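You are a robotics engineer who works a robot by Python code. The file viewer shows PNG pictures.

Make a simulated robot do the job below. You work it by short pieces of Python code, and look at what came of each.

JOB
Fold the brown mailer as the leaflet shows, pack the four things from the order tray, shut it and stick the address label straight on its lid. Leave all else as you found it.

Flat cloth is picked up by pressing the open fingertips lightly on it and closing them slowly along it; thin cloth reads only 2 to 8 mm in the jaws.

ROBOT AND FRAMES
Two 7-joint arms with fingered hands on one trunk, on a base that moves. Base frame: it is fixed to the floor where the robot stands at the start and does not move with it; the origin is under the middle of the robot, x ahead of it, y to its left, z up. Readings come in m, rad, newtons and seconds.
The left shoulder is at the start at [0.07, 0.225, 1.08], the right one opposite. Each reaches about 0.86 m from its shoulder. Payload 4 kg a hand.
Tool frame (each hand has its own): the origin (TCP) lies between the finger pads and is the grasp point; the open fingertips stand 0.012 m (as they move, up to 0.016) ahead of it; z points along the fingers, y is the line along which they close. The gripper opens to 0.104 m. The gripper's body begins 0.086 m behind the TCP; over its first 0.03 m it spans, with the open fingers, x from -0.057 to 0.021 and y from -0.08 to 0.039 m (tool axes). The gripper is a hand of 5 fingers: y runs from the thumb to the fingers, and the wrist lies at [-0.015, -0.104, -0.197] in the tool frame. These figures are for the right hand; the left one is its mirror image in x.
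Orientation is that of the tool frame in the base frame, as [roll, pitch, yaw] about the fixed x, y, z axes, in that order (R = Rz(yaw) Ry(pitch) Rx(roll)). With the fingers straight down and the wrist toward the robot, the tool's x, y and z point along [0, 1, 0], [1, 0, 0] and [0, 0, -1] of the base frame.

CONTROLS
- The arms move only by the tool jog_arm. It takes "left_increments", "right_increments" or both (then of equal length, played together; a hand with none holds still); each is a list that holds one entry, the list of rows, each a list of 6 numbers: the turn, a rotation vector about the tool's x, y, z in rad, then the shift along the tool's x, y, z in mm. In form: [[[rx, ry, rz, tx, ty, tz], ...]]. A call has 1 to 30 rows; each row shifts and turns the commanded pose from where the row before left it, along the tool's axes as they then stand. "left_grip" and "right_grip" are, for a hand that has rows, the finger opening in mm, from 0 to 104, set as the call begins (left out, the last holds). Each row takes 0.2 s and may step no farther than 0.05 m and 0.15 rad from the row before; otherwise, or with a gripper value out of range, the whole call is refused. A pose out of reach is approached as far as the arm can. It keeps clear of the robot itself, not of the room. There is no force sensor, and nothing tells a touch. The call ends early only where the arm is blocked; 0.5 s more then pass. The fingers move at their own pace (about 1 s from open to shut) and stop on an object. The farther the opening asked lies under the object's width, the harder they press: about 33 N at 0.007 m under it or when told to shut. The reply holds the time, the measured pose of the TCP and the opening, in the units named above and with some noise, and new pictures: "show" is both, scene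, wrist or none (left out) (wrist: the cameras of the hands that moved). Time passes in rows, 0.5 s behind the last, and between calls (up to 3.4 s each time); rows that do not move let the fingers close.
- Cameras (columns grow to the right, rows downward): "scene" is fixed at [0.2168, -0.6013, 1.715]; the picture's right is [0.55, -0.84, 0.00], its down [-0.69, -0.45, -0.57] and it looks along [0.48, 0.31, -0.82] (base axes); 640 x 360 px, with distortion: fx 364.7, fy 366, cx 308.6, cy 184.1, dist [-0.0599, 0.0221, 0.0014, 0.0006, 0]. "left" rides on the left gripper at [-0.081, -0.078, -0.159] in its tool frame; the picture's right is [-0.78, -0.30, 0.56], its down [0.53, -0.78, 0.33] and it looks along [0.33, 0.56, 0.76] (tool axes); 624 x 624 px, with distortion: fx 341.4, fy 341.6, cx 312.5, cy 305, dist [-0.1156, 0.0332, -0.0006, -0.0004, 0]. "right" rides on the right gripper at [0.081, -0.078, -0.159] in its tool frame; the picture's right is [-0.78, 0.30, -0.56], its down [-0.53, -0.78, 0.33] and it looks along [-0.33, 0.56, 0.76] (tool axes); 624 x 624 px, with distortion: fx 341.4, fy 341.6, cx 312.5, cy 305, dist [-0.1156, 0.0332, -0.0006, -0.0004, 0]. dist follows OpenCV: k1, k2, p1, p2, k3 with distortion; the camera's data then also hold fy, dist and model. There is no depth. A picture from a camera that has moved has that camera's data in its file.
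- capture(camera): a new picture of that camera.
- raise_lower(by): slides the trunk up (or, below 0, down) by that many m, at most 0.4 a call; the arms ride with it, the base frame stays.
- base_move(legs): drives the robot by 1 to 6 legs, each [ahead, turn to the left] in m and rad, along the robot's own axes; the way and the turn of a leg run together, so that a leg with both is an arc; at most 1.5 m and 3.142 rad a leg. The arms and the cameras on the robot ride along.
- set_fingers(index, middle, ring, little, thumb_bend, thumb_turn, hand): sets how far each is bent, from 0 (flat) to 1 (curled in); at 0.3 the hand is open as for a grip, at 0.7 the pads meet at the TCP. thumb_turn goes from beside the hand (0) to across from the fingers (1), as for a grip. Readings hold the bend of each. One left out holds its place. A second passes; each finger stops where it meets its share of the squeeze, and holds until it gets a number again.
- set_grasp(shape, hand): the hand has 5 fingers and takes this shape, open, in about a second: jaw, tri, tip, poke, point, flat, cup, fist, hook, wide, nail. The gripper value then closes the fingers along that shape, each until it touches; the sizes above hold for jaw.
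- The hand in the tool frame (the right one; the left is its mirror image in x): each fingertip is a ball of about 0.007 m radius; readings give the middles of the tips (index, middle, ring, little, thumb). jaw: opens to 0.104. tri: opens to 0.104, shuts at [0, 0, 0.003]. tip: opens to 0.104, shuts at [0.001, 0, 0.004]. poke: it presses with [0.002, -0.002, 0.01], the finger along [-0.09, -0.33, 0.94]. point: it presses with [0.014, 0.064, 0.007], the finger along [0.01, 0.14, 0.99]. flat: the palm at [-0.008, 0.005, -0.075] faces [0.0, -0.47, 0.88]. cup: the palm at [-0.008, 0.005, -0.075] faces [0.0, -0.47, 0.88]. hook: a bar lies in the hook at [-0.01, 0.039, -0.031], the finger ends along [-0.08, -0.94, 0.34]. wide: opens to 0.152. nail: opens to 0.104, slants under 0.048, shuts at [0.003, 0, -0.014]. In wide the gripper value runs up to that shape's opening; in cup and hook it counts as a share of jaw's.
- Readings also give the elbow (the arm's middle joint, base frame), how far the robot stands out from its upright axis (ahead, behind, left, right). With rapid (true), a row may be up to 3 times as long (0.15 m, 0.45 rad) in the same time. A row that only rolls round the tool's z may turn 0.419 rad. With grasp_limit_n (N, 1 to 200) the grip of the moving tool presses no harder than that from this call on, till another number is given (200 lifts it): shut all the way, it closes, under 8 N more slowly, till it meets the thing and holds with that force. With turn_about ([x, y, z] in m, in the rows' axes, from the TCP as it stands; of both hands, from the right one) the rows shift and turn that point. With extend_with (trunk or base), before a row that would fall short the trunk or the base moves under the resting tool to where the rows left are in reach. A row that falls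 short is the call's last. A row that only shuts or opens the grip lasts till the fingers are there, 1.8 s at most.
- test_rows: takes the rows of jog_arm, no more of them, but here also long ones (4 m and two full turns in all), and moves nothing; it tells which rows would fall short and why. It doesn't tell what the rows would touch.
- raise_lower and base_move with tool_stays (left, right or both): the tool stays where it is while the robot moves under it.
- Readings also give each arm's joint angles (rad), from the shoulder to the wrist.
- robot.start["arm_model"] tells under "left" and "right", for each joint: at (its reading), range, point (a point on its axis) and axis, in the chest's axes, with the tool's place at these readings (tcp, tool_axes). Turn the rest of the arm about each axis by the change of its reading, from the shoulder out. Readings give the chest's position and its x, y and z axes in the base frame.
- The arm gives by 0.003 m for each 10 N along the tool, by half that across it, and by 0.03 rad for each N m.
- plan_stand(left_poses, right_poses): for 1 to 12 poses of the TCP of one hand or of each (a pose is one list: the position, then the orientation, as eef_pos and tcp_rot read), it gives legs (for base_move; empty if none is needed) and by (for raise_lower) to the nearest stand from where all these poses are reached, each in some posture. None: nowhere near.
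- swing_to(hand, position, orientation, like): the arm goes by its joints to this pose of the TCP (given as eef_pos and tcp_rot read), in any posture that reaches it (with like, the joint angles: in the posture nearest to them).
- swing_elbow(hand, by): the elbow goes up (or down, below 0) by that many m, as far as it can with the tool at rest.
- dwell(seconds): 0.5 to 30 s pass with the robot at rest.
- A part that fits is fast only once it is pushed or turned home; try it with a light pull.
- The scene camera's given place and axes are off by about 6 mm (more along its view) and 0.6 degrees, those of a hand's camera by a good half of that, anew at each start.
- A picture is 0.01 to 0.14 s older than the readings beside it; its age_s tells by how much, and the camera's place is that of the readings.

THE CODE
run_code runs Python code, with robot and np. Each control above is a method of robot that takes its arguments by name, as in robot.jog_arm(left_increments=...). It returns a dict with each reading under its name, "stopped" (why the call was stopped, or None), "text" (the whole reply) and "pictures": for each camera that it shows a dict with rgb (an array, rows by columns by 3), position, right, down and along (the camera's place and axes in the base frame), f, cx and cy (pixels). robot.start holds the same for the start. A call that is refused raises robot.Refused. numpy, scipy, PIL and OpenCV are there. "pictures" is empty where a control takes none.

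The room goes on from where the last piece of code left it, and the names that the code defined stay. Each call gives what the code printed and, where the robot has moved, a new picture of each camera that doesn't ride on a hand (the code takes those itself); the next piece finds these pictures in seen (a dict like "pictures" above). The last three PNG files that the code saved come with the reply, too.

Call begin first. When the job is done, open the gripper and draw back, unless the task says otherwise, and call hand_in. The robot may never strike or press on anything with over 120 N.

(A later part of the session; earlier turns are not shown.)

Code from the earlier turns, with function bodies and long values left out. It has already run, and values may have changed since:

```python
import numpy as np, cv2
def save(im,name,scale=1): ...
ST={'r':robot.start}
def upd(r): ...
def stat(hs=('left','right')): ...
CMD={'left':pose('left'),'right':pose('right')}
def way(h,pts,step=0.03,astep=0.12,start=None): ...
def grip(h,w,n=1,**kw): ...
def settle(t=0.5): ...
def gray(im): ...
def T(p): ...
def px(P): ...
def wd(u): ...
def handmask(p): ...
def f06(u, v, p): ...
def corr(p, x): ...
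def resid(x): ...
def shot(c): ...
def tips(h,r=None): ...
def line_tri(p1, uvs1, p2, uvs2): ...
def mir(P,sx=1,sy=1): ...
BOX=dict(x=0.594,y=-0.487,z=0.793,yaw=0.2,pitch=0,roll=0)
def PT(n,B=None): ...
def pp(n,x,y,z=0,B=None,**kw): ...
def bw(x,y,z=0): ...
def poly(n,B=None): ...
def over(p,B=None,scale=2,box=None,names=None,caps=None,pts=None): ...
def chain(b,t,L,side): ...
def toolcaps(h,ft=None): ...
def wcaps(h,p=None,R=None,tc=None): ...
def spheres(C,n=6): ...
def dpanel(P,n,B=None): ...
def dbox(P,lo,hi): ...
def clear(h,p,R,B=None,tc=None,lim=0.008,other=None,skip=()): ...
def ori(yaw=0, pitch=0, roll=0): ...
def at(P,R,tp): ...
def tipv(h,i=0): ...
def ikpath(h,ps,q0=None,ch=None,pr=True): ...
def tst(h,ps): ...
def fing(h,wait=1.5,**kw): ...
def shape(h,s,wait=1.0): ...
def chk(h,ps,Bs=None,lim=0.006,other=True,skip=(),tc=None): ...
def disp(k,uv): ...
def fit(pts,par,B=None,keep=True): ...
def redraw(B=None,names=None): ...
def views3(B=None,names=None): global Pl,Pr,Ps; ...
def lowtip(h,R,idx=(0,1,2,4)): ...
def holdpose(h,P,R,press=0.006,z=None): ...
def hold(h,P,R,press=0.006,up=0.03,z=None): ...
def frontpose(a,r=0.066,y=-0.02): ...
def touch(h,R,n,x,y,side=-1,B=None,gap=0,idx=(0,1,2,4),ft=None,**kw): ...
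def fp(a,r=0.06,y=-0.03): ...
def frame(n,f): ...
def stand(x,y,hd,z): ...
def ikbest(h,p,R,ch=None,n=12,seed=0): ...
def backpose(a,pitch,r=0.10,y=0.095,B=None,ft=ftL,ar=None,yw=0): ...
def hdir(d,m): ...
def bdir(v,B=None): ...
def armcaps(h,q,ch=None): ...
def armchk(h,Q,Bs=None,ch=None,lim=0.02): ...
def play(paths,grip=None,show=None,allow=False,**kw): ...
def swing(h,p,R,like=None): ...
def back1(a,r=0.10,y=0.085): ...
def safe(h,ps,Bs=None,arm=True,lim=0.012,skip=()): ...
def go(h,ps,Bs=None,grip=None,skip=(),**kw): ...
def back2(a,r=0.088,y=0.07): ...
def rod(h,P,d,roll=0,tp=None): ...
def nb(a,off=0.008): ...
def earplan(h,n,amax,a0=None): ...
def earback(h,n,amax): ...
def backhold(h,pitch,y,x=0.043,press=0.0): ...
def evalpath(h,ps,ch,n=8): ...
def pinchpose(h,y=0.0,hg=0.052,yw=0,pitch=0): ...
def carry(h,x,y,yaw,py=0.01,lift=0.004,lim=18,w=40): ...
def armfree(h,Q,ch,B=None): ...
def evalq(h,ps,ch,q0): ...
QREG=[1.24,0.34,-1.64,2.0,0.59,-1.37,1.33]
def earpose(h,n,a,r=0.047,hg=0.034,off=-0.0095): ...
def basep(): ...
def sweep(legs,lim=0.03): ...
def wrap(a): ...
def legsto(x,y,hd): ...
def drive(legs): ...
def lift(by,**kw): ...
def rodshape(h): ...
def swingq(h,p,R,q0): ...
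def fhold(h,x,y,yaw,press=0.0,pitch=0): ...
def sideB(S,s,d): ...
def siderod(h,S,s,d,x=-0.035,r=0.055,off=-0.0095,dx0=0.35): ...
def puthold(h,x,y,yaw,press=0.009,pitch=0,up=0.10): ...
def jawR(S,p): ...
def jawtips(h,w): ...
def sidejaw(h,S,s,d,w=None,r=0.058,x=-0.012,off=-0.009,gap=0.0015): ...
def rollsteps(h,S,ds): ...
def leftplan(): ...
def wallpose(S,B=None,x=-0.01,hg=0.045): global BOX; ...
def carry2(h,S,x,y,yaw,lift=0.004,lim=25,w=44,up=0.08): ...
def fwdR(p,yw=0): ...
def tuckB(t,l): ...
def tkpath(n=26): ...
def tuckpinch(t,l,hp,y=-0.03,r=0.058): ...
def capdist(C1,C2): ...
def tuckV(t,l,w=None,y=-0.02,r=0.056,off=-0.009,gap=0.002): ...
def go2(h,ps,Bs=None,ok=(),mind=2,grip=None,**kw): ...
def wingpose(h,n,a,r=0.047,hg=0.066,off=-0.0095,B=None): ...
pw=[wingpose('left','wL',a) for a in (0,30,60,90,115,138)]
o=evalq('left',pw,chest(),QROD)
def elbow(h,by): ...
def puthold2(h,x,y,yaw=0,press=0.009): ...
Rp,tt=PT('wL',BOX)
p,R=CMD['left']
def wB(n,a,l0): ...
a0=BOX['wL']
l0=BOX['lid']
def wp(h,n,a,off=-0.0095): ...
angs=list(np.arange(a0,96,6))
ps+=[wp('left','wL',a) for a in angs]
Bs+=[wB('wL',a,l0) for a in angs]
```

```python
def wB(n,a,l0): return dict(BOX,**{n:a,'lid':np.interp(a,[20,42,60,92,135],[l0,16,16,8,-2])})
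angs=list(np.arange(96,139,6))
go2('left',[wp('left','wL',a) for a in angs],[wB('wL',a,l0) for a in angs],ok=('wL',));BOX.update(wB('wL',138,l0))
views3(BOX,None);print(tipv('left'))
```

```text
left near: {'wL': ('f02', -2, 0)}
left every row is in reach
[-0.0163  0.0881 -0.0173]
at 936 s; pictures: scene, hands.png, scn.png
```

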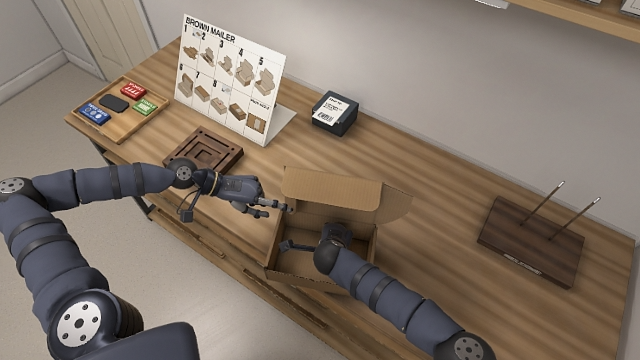

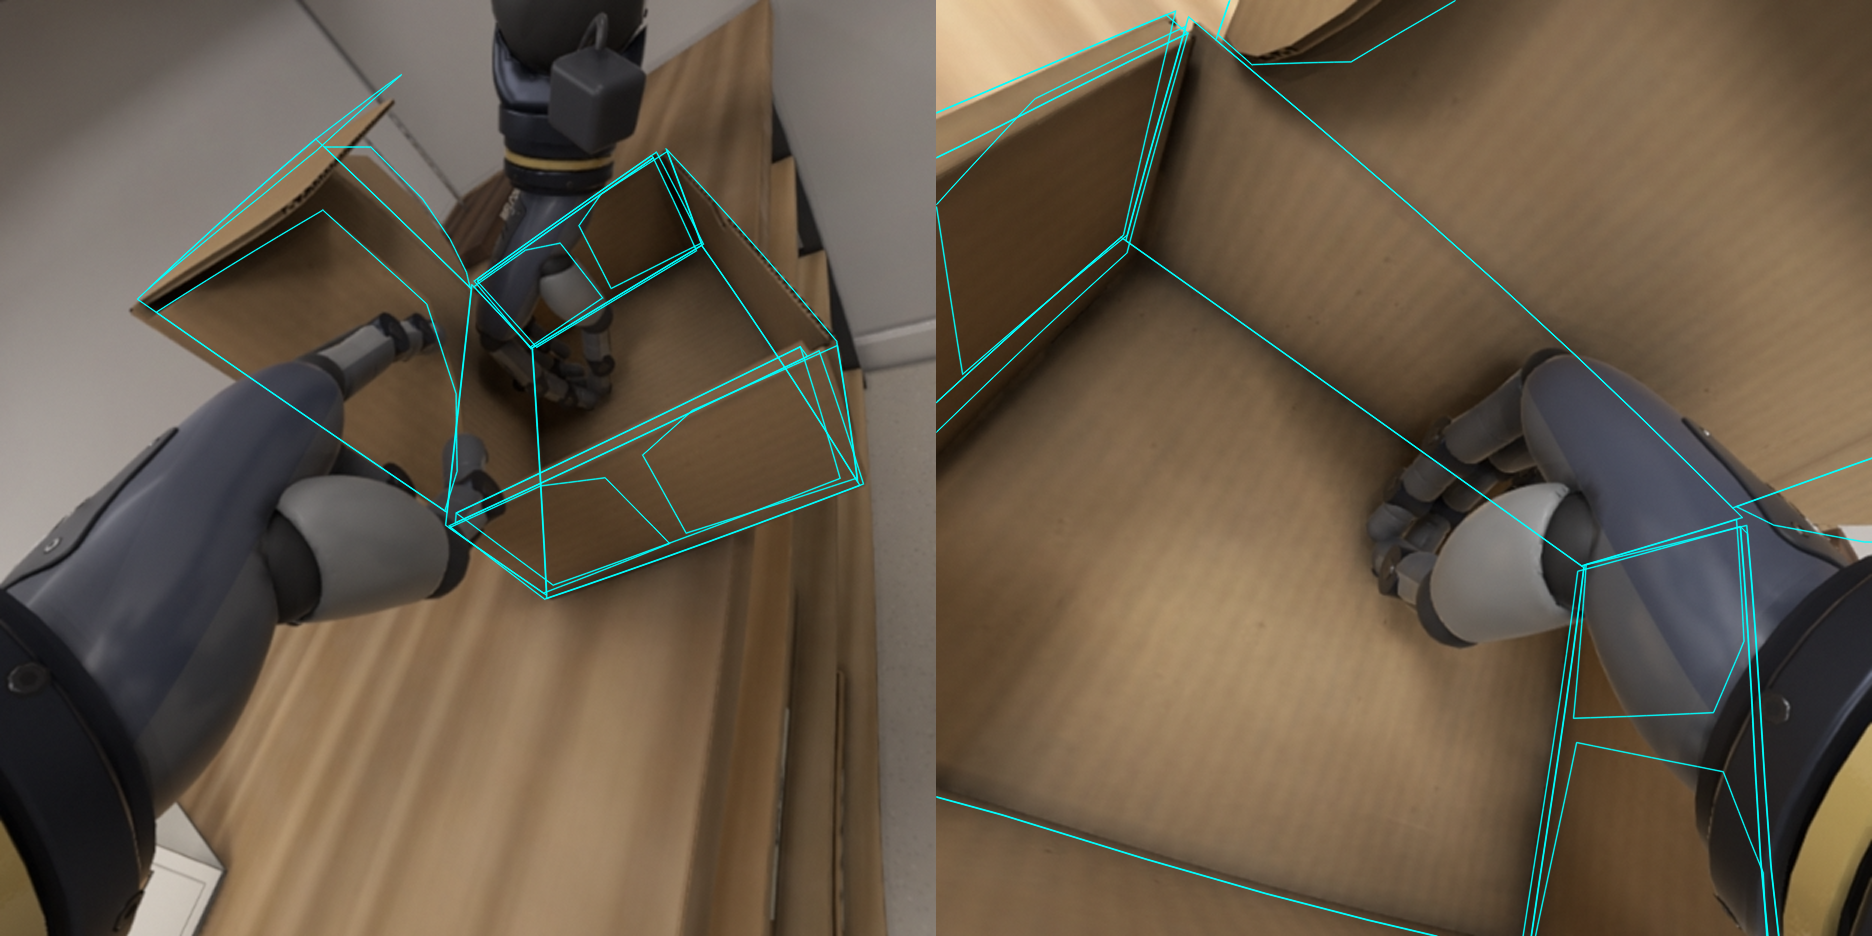

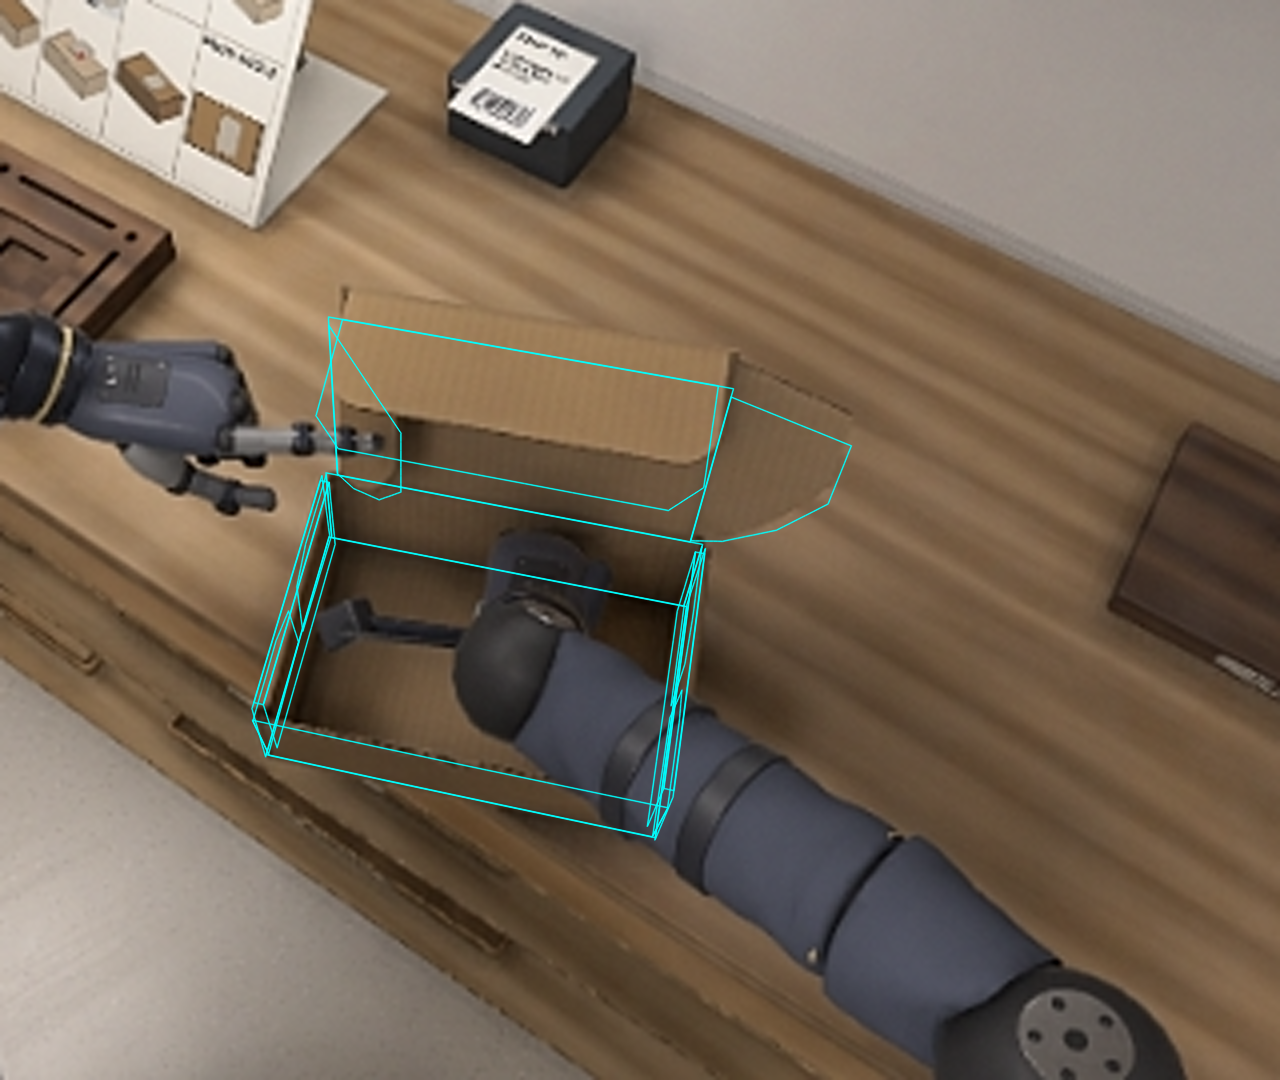

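```python
fit([('h',(130,311),'lid',(0.3225,0.1175)),('s',(343,288),'lid',(0.3225,0.1175)),('s',(851,412),'wR',(0.291,-0.191))],['lid'],BOX,True)
def tipang(h,n,off=0.0085):
    T_=tips(h)[0];best=min(np.arange(60,160,0.5),key=lambda a:abs((lambda Rt:(Rt[0].T@(T_-Rt[1]))[2])(PT(n,dict(BOX,**{n:a})))+off))
    Rp,tt=PT(n,dict(BOX,**{n:best}));return best,Rp.T@(T_-tt)
a,c=tipang('left','wL');print(a,c)
if a<133:
    p,R=CMD['left'];go('left',way('left',[p+bdir([0.002,-0.007,0])],step=0.003));print(tipang('left','wL'))
ps=[wp('left','wL',a) for a in (130,122,114,106,98,90)]
p,R=ps[-1];ps+=way('left',[p+bdir([0,0.05,0.005]),p+bdir([0,0.09,0.02])],start=ps[-1],step=0.015)
BOX.update(wL=95,lid=-2)
go('left',ps)
views3(BOX,None)
```

```text
{'lid': -4.8} res [0.7 5.6 6.3]
128.0 [ 0.2273  0.1735 -0.0086]
left near: {'wL': ('f02', 3, 2)}
left every row is in reach
(np.float64(145.5), array([ 0.2488,  0.1739, -0.0083]))
left near: {'wL': ('f01', -10, 0)}
left every row is in reach
at 941 s; pictures: scene, hands.png, scn.png
```

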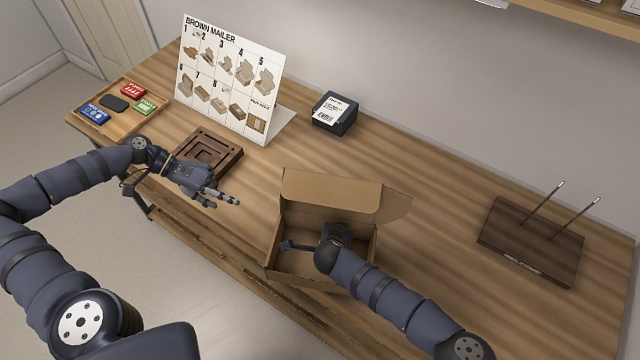

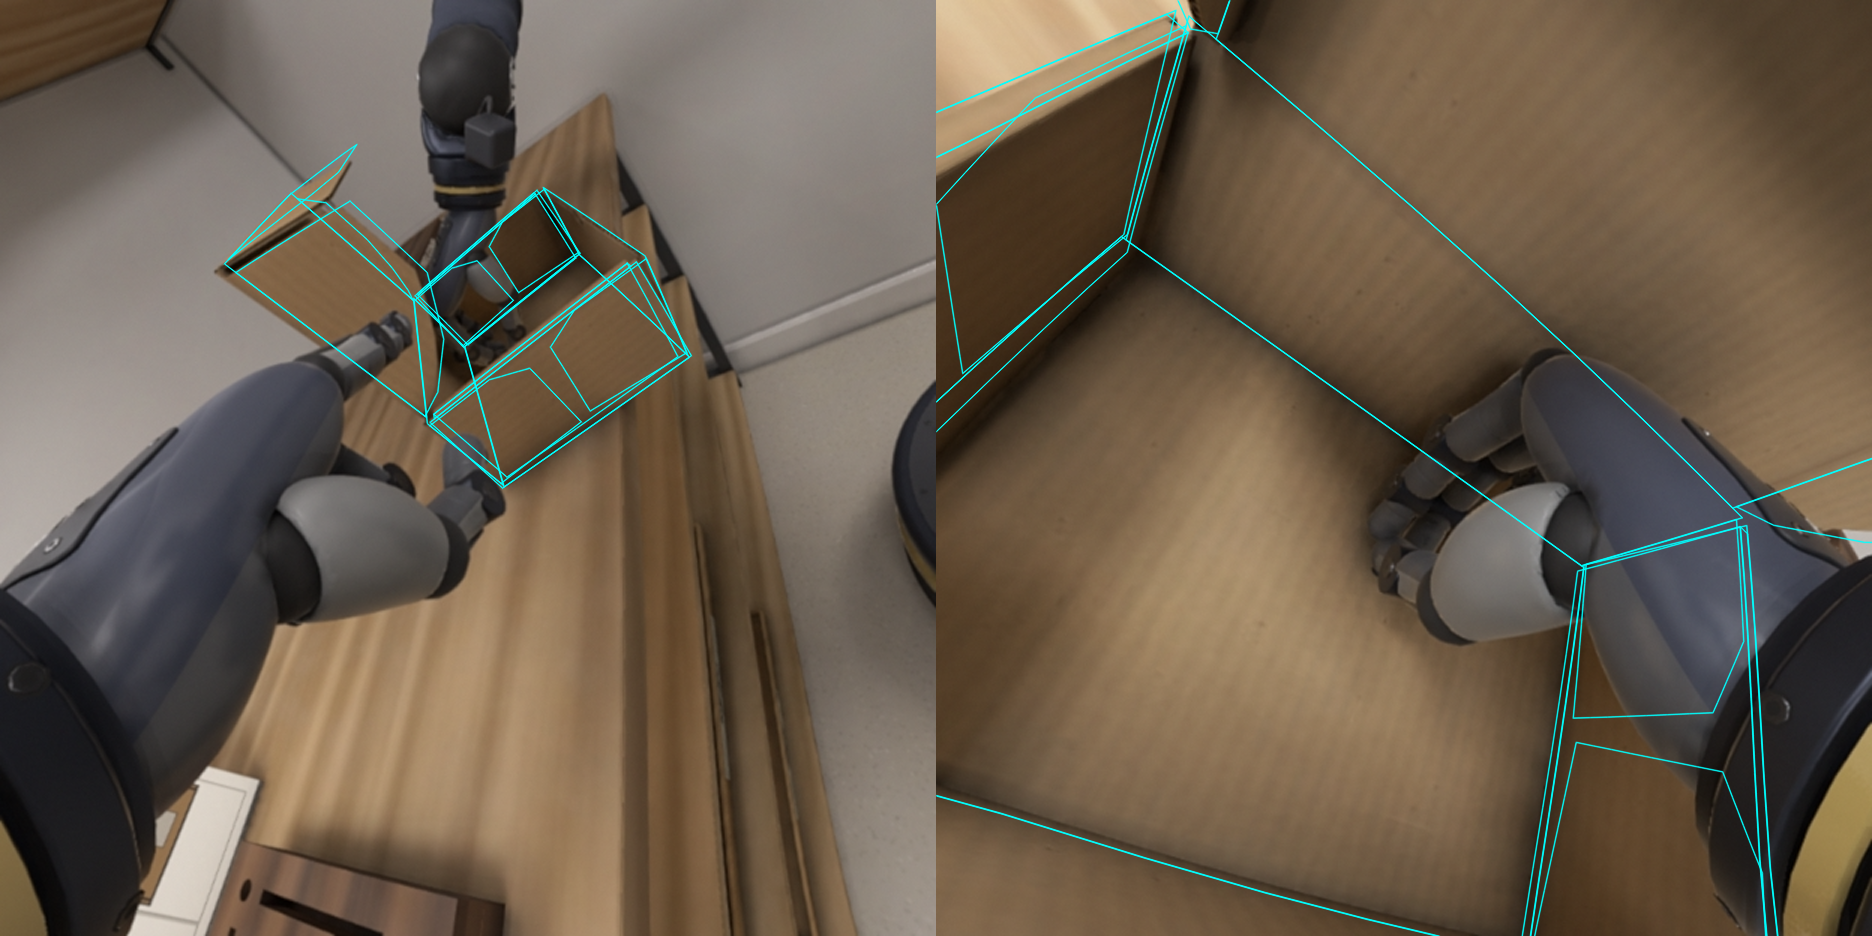

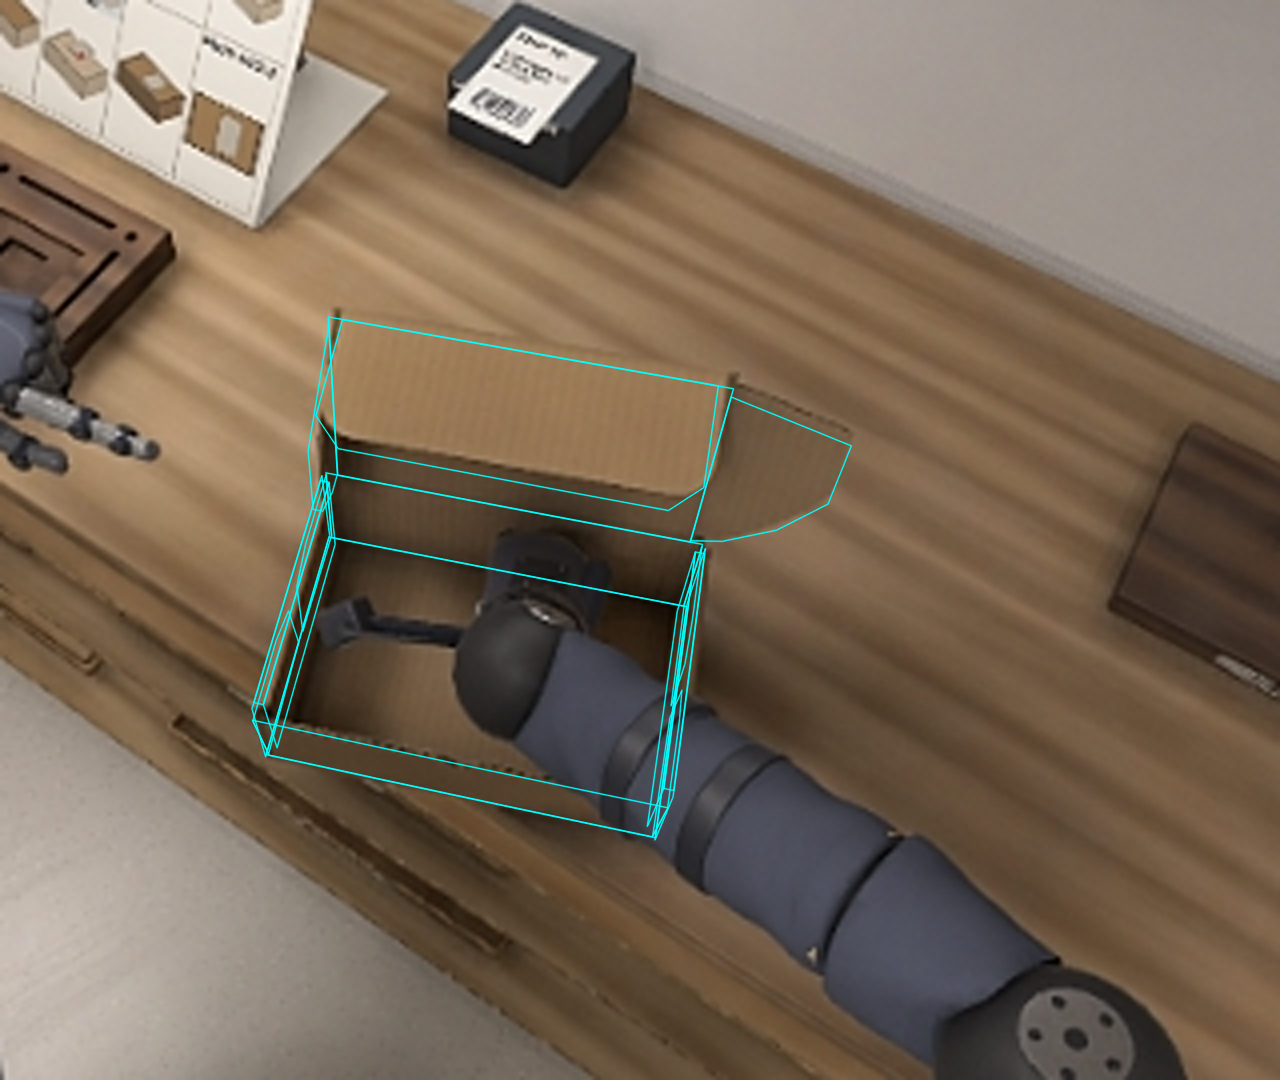

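```python
BOX.update(wL=100,lid=-4,tuck=104)
p,R=CMD['left'];go2('left',way('left',[np.array([0.33,0.0,1.0])]))
p,R=CMD['right']
go2('right',way('right',[p+[0,0,0.015],p+bdir([-0.045,0,0.055]),p+bdir([-0.08,0,0.115])],step=0.015),ok=('floor','table'))
carry_=carry
P,R=pinchpose('right',0.01)
go2('right',way('right',[(P+[0,0,0.07],R)]),grip=44)
carry('right',0.578,-0.29,-13,lim=15,w=44)
views3(BOX,None);stat()
```

```text
left near: {}
left every row is in reach
right near: {'floor': ('f12', 0, 0), 'table': ('f12', 2, 0)}
right every row is in reach
right at [ 0.5066 -0.4533  0.9076] err mm [-0.2 -0.1 -3.5] deg [-0.2 -0.2  0.1] w 0.0061
right near: {}
right every row is in reach
right right hand would fall short: row 16, 17, 18 (row 16: the arm would meet the robot's body; short by 0.01 m and 0.035 rad; no clear posture reaches the last pose from here; it does with the tool turned by [0.436, 0.279, 0.0] rad about the base axes; with extend_with the robot looks for a place from which the rows are in reach)
Traceback (most recent call last):
  File "code145", line 8, in <module>
    carry('right',0.578,-0.29,-13,lim=15,w=44)
    ~~~~~^^^^^^^^^^^^^^^^^^^^^^^^^^^^^^^^^^^^^
  File "code89", line 12, in carry
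    assert tst(h,pre+ps)
           ~~~^^^^^^^^^^
AssertionError
at 947 s; pictures: scene
```

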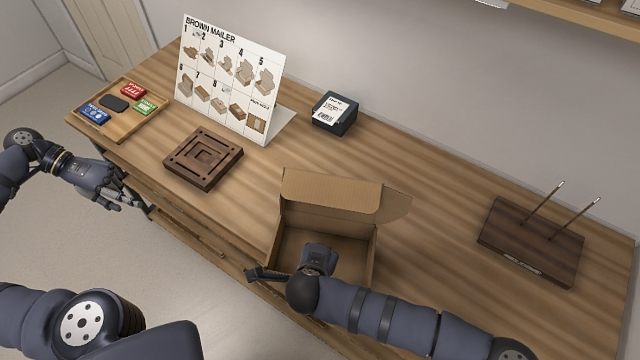

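```python
p,R=CMD['right'];go2('right',way('right',[p+bdir([-0.04,-0.03,0.03])]))
lift(0.2)
drive(legsto(0.06,-0.24,5))
P,R=pinchpose('right',0.01)
go2('right',way('right',[(P+bdir([-0.02,0,0.08+0.2]),R)]))
lift(-0.2)
go2('right',way('right',[(P+[0,0,0.07],R)]))
views3(BOX,None);stat()
```

```text
right near: {}
right every row is in reach
right at [ 0.4412 -0.4859  0.9427] err mm [ 1.9 -1.9 -2. ] deg [-0.1 -0.3  0.1] w 0.0429
chest [ 0.048 -0.484  1.338] None
[[0.0, 1.632], [0.245, 0.0], [0.0, -1.432]] {}
None
[ 0.0667 -0.2364  0.091 ]
right near: {}
right right hand would fall short: row 5, 6, 7, 8, 9, 10 (row 5: joint 4 at its end (1 is at the shoulder); short by 0.02 m and 0.017 rad; the last pose is in reach with the trunk moved by 0.1 m; with extend_with the robot looks for a place from which the rows are in reach)
Traceback (most recent call last):
  File "code146", line 5, in <module>
    go2('right',way('right',[(P+bdir([-0.02,0,0.08+0.2]),R)]))
    ~~~^^^^^^^^^^^^^^^^^^^^^^^^^^^^^^^^^^^^^^^^^^^^^^^^^^^^^^^
  File "code139", line 4, in go2
    w=safe(h,ps,Bs)
  File "code65", line 13, in safe
    if bad or not ok: raise RuntimeError('not safe %s'%bad)
                      ^^^^^^^^^^^^^^^^^^^^^^^^^^^^^^^^^^^^^
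RuntimeError: not safe []
at 962 s; pictures: scene
```

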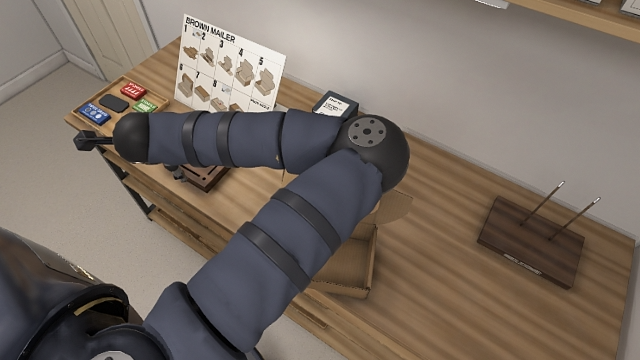

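```python
P,R=pinchpose('right',0.01)
go2('right',way('right',[(P+bdir([0,0,0.08+0.07]),R)]))
lift(-0.07)
go2('right',way('right',[(P+[0,0,0.07],R)]))
Pr=shot('right');save(over(Pr,BOX,1.5),'a.png',1)
stat()
```

```text
right near: {}
right every row is in reach
chest [ 0.061 -0.237  1.27 ] None
right near: {}
right every row is in reach
left [0.243  0.2935 1.1303] [ 2.797 -0.003  0.512] w 0.0588 q [ 1.595  2.143 -1.548  1.681 -0.586  1.63   1.585] elb [-0.0795, 0.2662, 1.2652]
right [ 0.4643 -0.4433  0.9142] [-3.141 -0.001  1.936] w 0.0429 q [ 1.449  1.306 -2.122  2.377  0.34  -0.853  1.312] elb [0.277, -0.7592, 1.2477]
t 967.2 base [0.0667, -0.2364, 0.091] chest [0.0612, -0.2369, 1.2701]
at 967 s; pictures: scene, a.png
```

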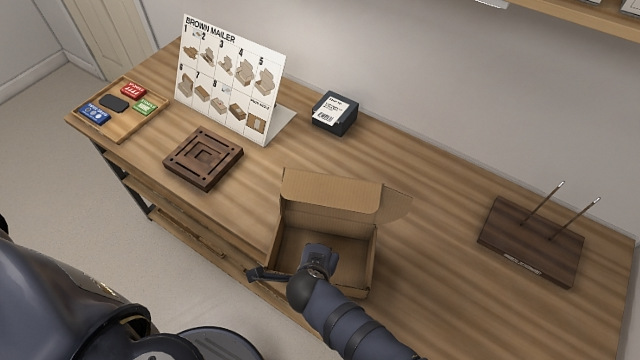

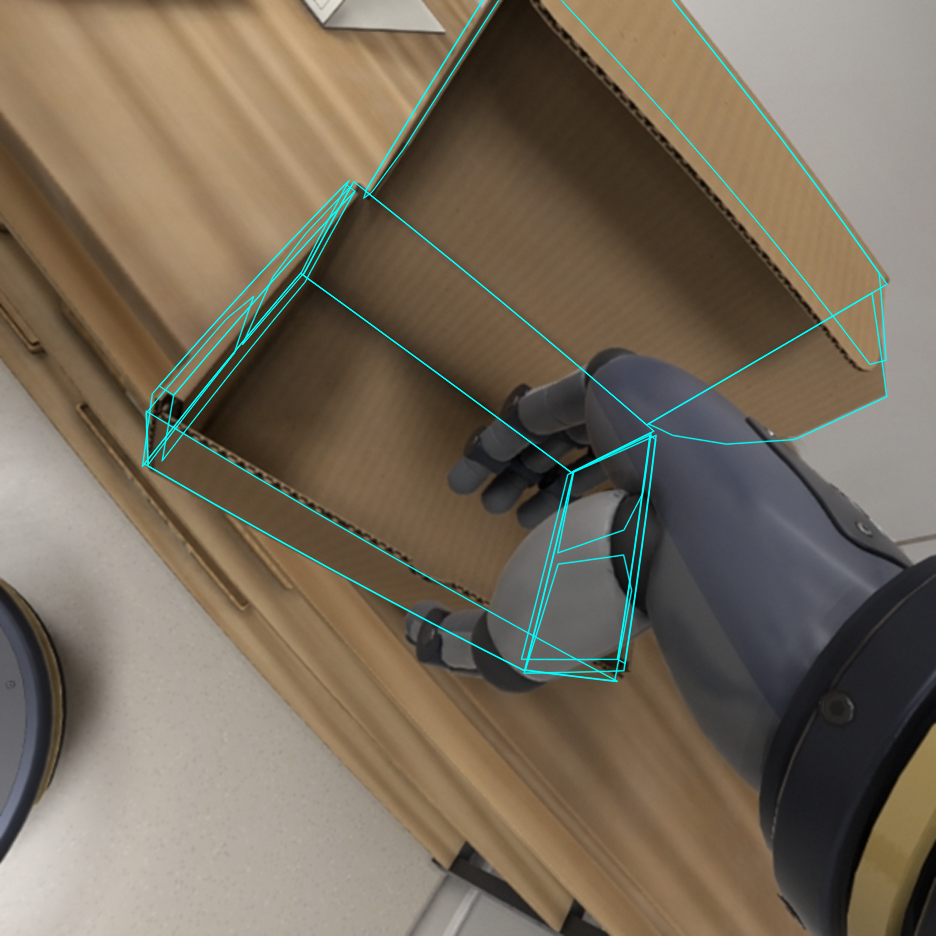

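```python
carry('right',0.578,-0.29,-13,lim=15,w=44)
views3(BOX,None);stat()
```

```text
right every row is in reach
w 0.0007
left [0.2427 0.2936 1.1302] [ 2.797 -0.003  0.512] w 0.0588 q [ 1.595  2.143 -1.545  1.681 -0.586  1.632  1.587] elb [-0.0821, 0.2661, 1.2687]
right [ 0.4929 -0.2621  0.9134] [ 3.14  -0.002  1.341] w 0.0427 q [ 1.161  0.459 -1.717  2.112  0.499 -1.766  1.984] elb [0.44, -0.5544, 1.1463]
t 978.8 base [0.0667, -0.2364, 0.091] chest [0.0594, -0.2366, 1.2697]
at 979 s; pictures: scene, hands.png, scn.png
```

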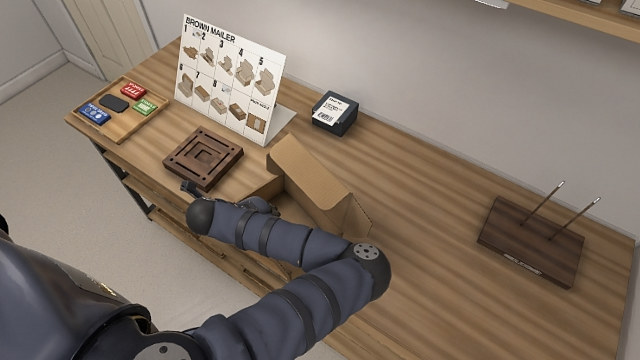

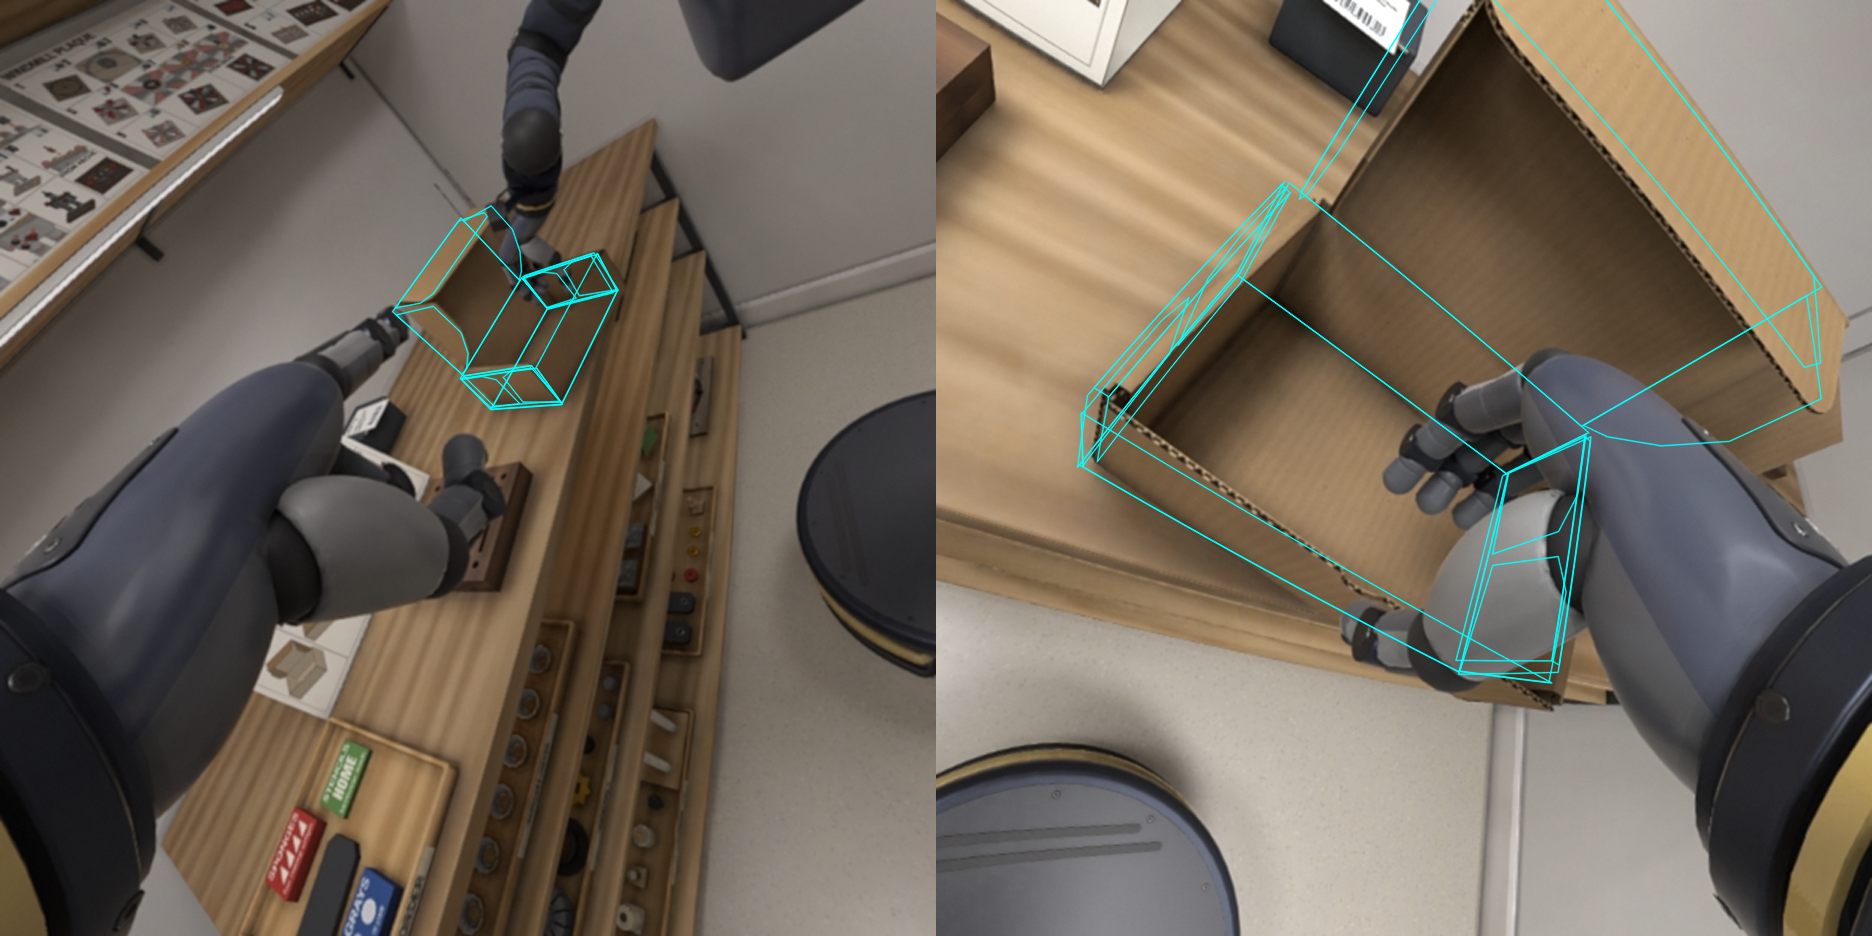

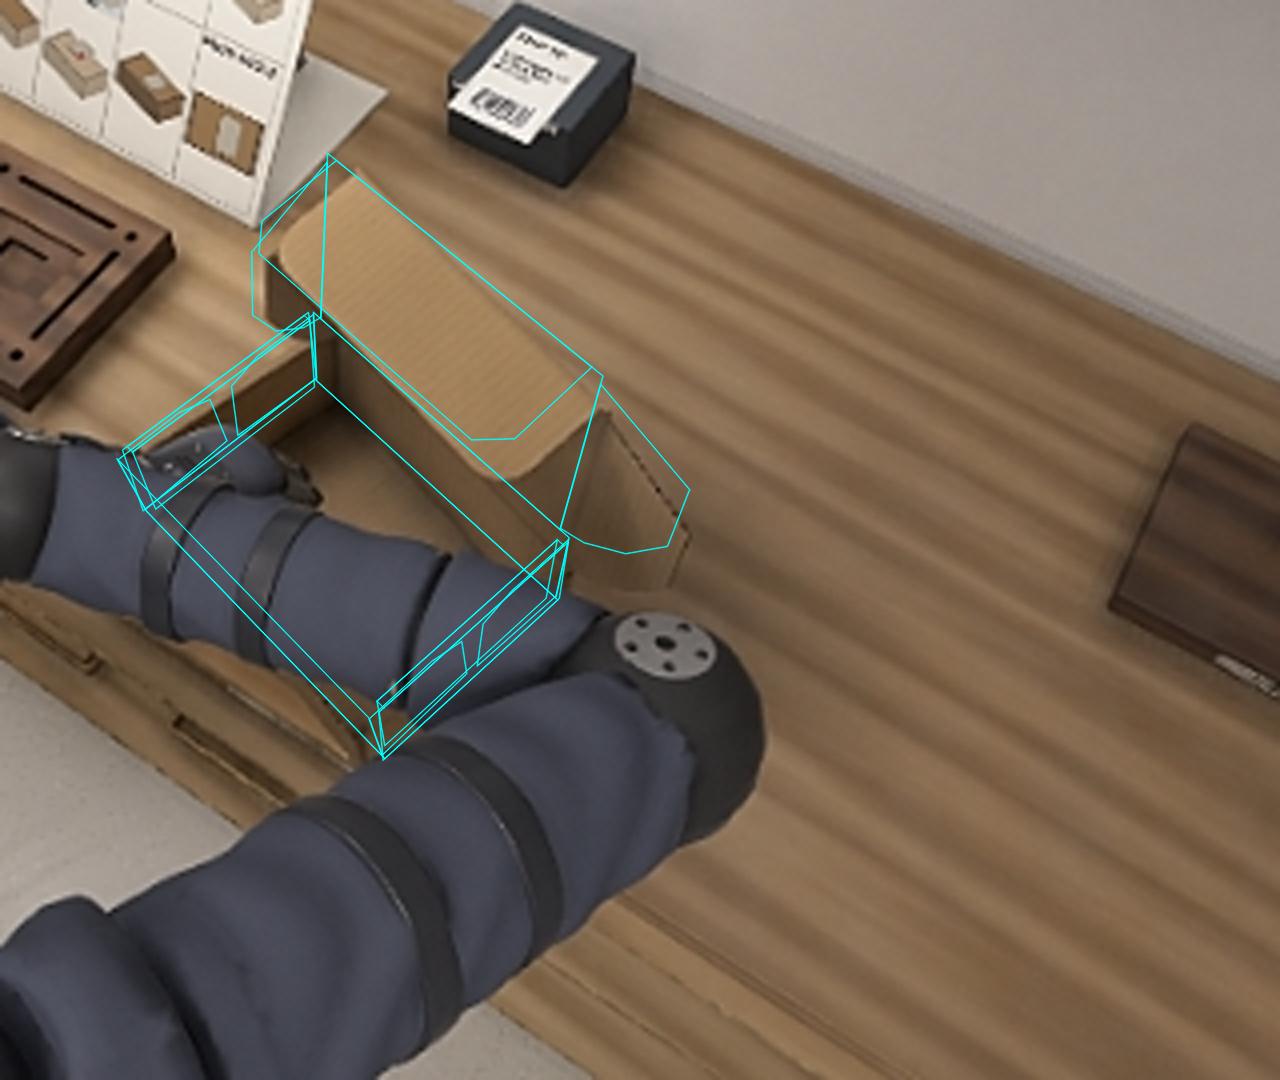

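```python
fit([('h',(1104,398),'front',(-0.1645,0.1255)),('h',(1553,708),'front',(-0.1645,-0.1255)),('h',(1848,321),'lid',(0.3225,-0.1175)),('h',(1843,440),'wR',(0.291,-0.191)),('h',(1325,200),'back',(0.1645,0.1255)),('s',(356,168),'lid',(0.3225,0.1175)),('s',(690,537),'wR',(0.291,-0.191))],['x','y','yaw','lid'],BOX,True)
p,R=CMD['right'];go2('right',way('right',[p+bdir([-0.05,0,0.04]),(np.array([0.50,-0.62,0.98]),ori(20,10))]))
p,R=wingpose('right','wR',0,off=-0.028,r=0.055,hg=0.075)
pw=[wingpose('right','wR',a) for a in (0,30,60,90,115,138)]
o=evalq('right',pw,stand(0.0667,-0.2364,5.2,1.14),[1.6,1.4,-2,1.2,-0.45,1.6,1.15]);print(o and (np.round(o[:4],2),np.round(o[4],2)))
lift(0.1)
swingq('right',p+bdir([-0.06,-0.13,0.02])+[0,0,0.23],R,[1.6,1.4,-2,1.2,-0.45,1.6,1.15]);rodshape('right')
shape('left','jaw');grip('left',6,grasp_limit_n=200)
P,R=fhold('left',-0.07,0.015,0,-0.12)
swingq('left',P+[0,0,0.23],R,QREG)
lift(-0.23)
views3(BOX,None);stat()
```

```text
{'x': 0.5738, 'y': -0.3006, 'yaw': -18.1, 'lid': -3.4} res [1.8 0.9 5.2 1.7 1.9 0.8 1. ]
right near: {}
right right hand would fall short: row 9, 10 (row 9: joint 4 at its end (1 is at the shoulder); short by 0.029 m and 0.052 rad; another posture of the arm reaches the last pose; with extend_with the robot looks for a place from which the rows are in reach)
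Traceback (most recent call last):
  File "code149", line 2, in <module>
    p,R=CMD['right'];go2('right',way('right',[p+bdir([-0.05,0,0.04]),(np.array([0.50,-0.62,0.98]),ori(20,10))]))
                     ~~~^^^^^^^^^^^^^^^^^^^^^^^^^^^^^^^^^^^^^^^^^^^^^^^^^^^^^^^^^^^^^^^^^^^^^^^^^^^^^^^^^^^^^^^^
  File "code139", line 4, in go2
    w=safe(h,ps,Bs)
  File "code65", line 13, in safe
    if bad or not ok: raise RuntimeError('not safe %s'%bad)
                      ^^^^^^^^^^^^^^^^^^^^^^^^^^^^^^^^^^^^^
RuntimeError: not safe []
at 979 s; pictures: scene
```

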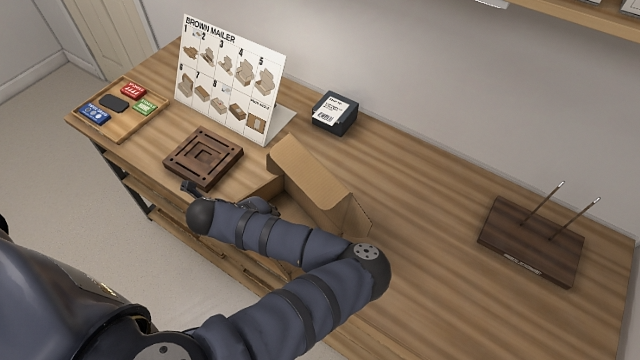

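```python
p,R=wingpose('right','wR',0,off=-0.028,r=0.055,hg=0.075)
pw=[wingpose('right','wR',a) for a in (0,30,60,90,115,138)]
o=evalq('right',pw,stand(0.0667,-0.2364,5.2,1.14),[1.6,1.4,-2,1.2,-0.45,1.6,1.15]);print(o and (np.round(o[:4],2),np.round(o[4],2)))
lift(0.22)
swingq('right',p+bdir([-0.06,-0.11,0.02])+[0,0,0.35],R,[1.6,1.4,-2,1.2,-0.45,1.6,1.15]);rodshape('right')
shape('left','jaw');grip('left',6,grasp_limit_n=200)
P,R=fhold('left',-0.07,0.015,0,-0.12)
swingq('left',P+[0,0,0.35],R,QREG)
lift(-0.35)
views3(BOX,None);stat()
```

```text
(array([0.41, 0.4 , 0.61, 0.12]), array([[ 1.52,  0.92, -1.97,  0.78, -0.29,  1.6 ,  1.17],
       [ 1.59,  1.1 , -1.99,  1.11, -0.33,  1.39,  1.27],
       [ 1.66,  1.26, -2.02,  1.4 , -0.4 ,  1.16,  1.41],
       [ 1.73,  1.4 , -2.05,  1.68, -0.5 ,  0.87,  1.62],
       [ 1.75,  1.44, -2.07,  1.82, -0.59,  0.68,  1.78],
       [ 1.77,  1.45, -2.1 ,  1.91, -0.7 ,  0.51,  1.95]]))
chest [ 0.061 -0.237  1.445] None
ik [ 1.68  1.19 -1.93  0.89 -0.43  1.8   1.22] 0.0
right swung, err [ 0.     -0.0009 -0.0001] [ 1.623  1.192 -1.836  0.878 -0.464  1.813  1.23 ]
ik [ 1.47  0.26 -1.4   2.05  0.93 -1.6   1.31] 0.0
left swung, err [ 0.001  -0.0008 -0.0002] [ 1.492  0.265 -1.412  2.054  0.935 -1.576  1.321]
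chest [ 0.061 -0.236  1.095] None
left [ 0.503  -0.264   0.9265] [3.138 0.004 1.252] w 0.005 q [ 1.496  0.267 -1.412  2.056  0.937 -1.576  1.321] elb [0.4254, 0.095, 1.073]
right [ 0.5706 -0.6649  0.9096] [ 2.762  0.001 -2.994] w 0.0552 q [ 1.641  1.192 -1.859  0.88  -0.456  1.813  1.23 ] elb [0.3151, -0.7378, 1.0983]
t 1005.9 base [0.0667, -0.2364, 0.091] chest [0.061, -0.2365, 1.0946]
at 1006 s; pictures: scene, hands.png, scn.png
```

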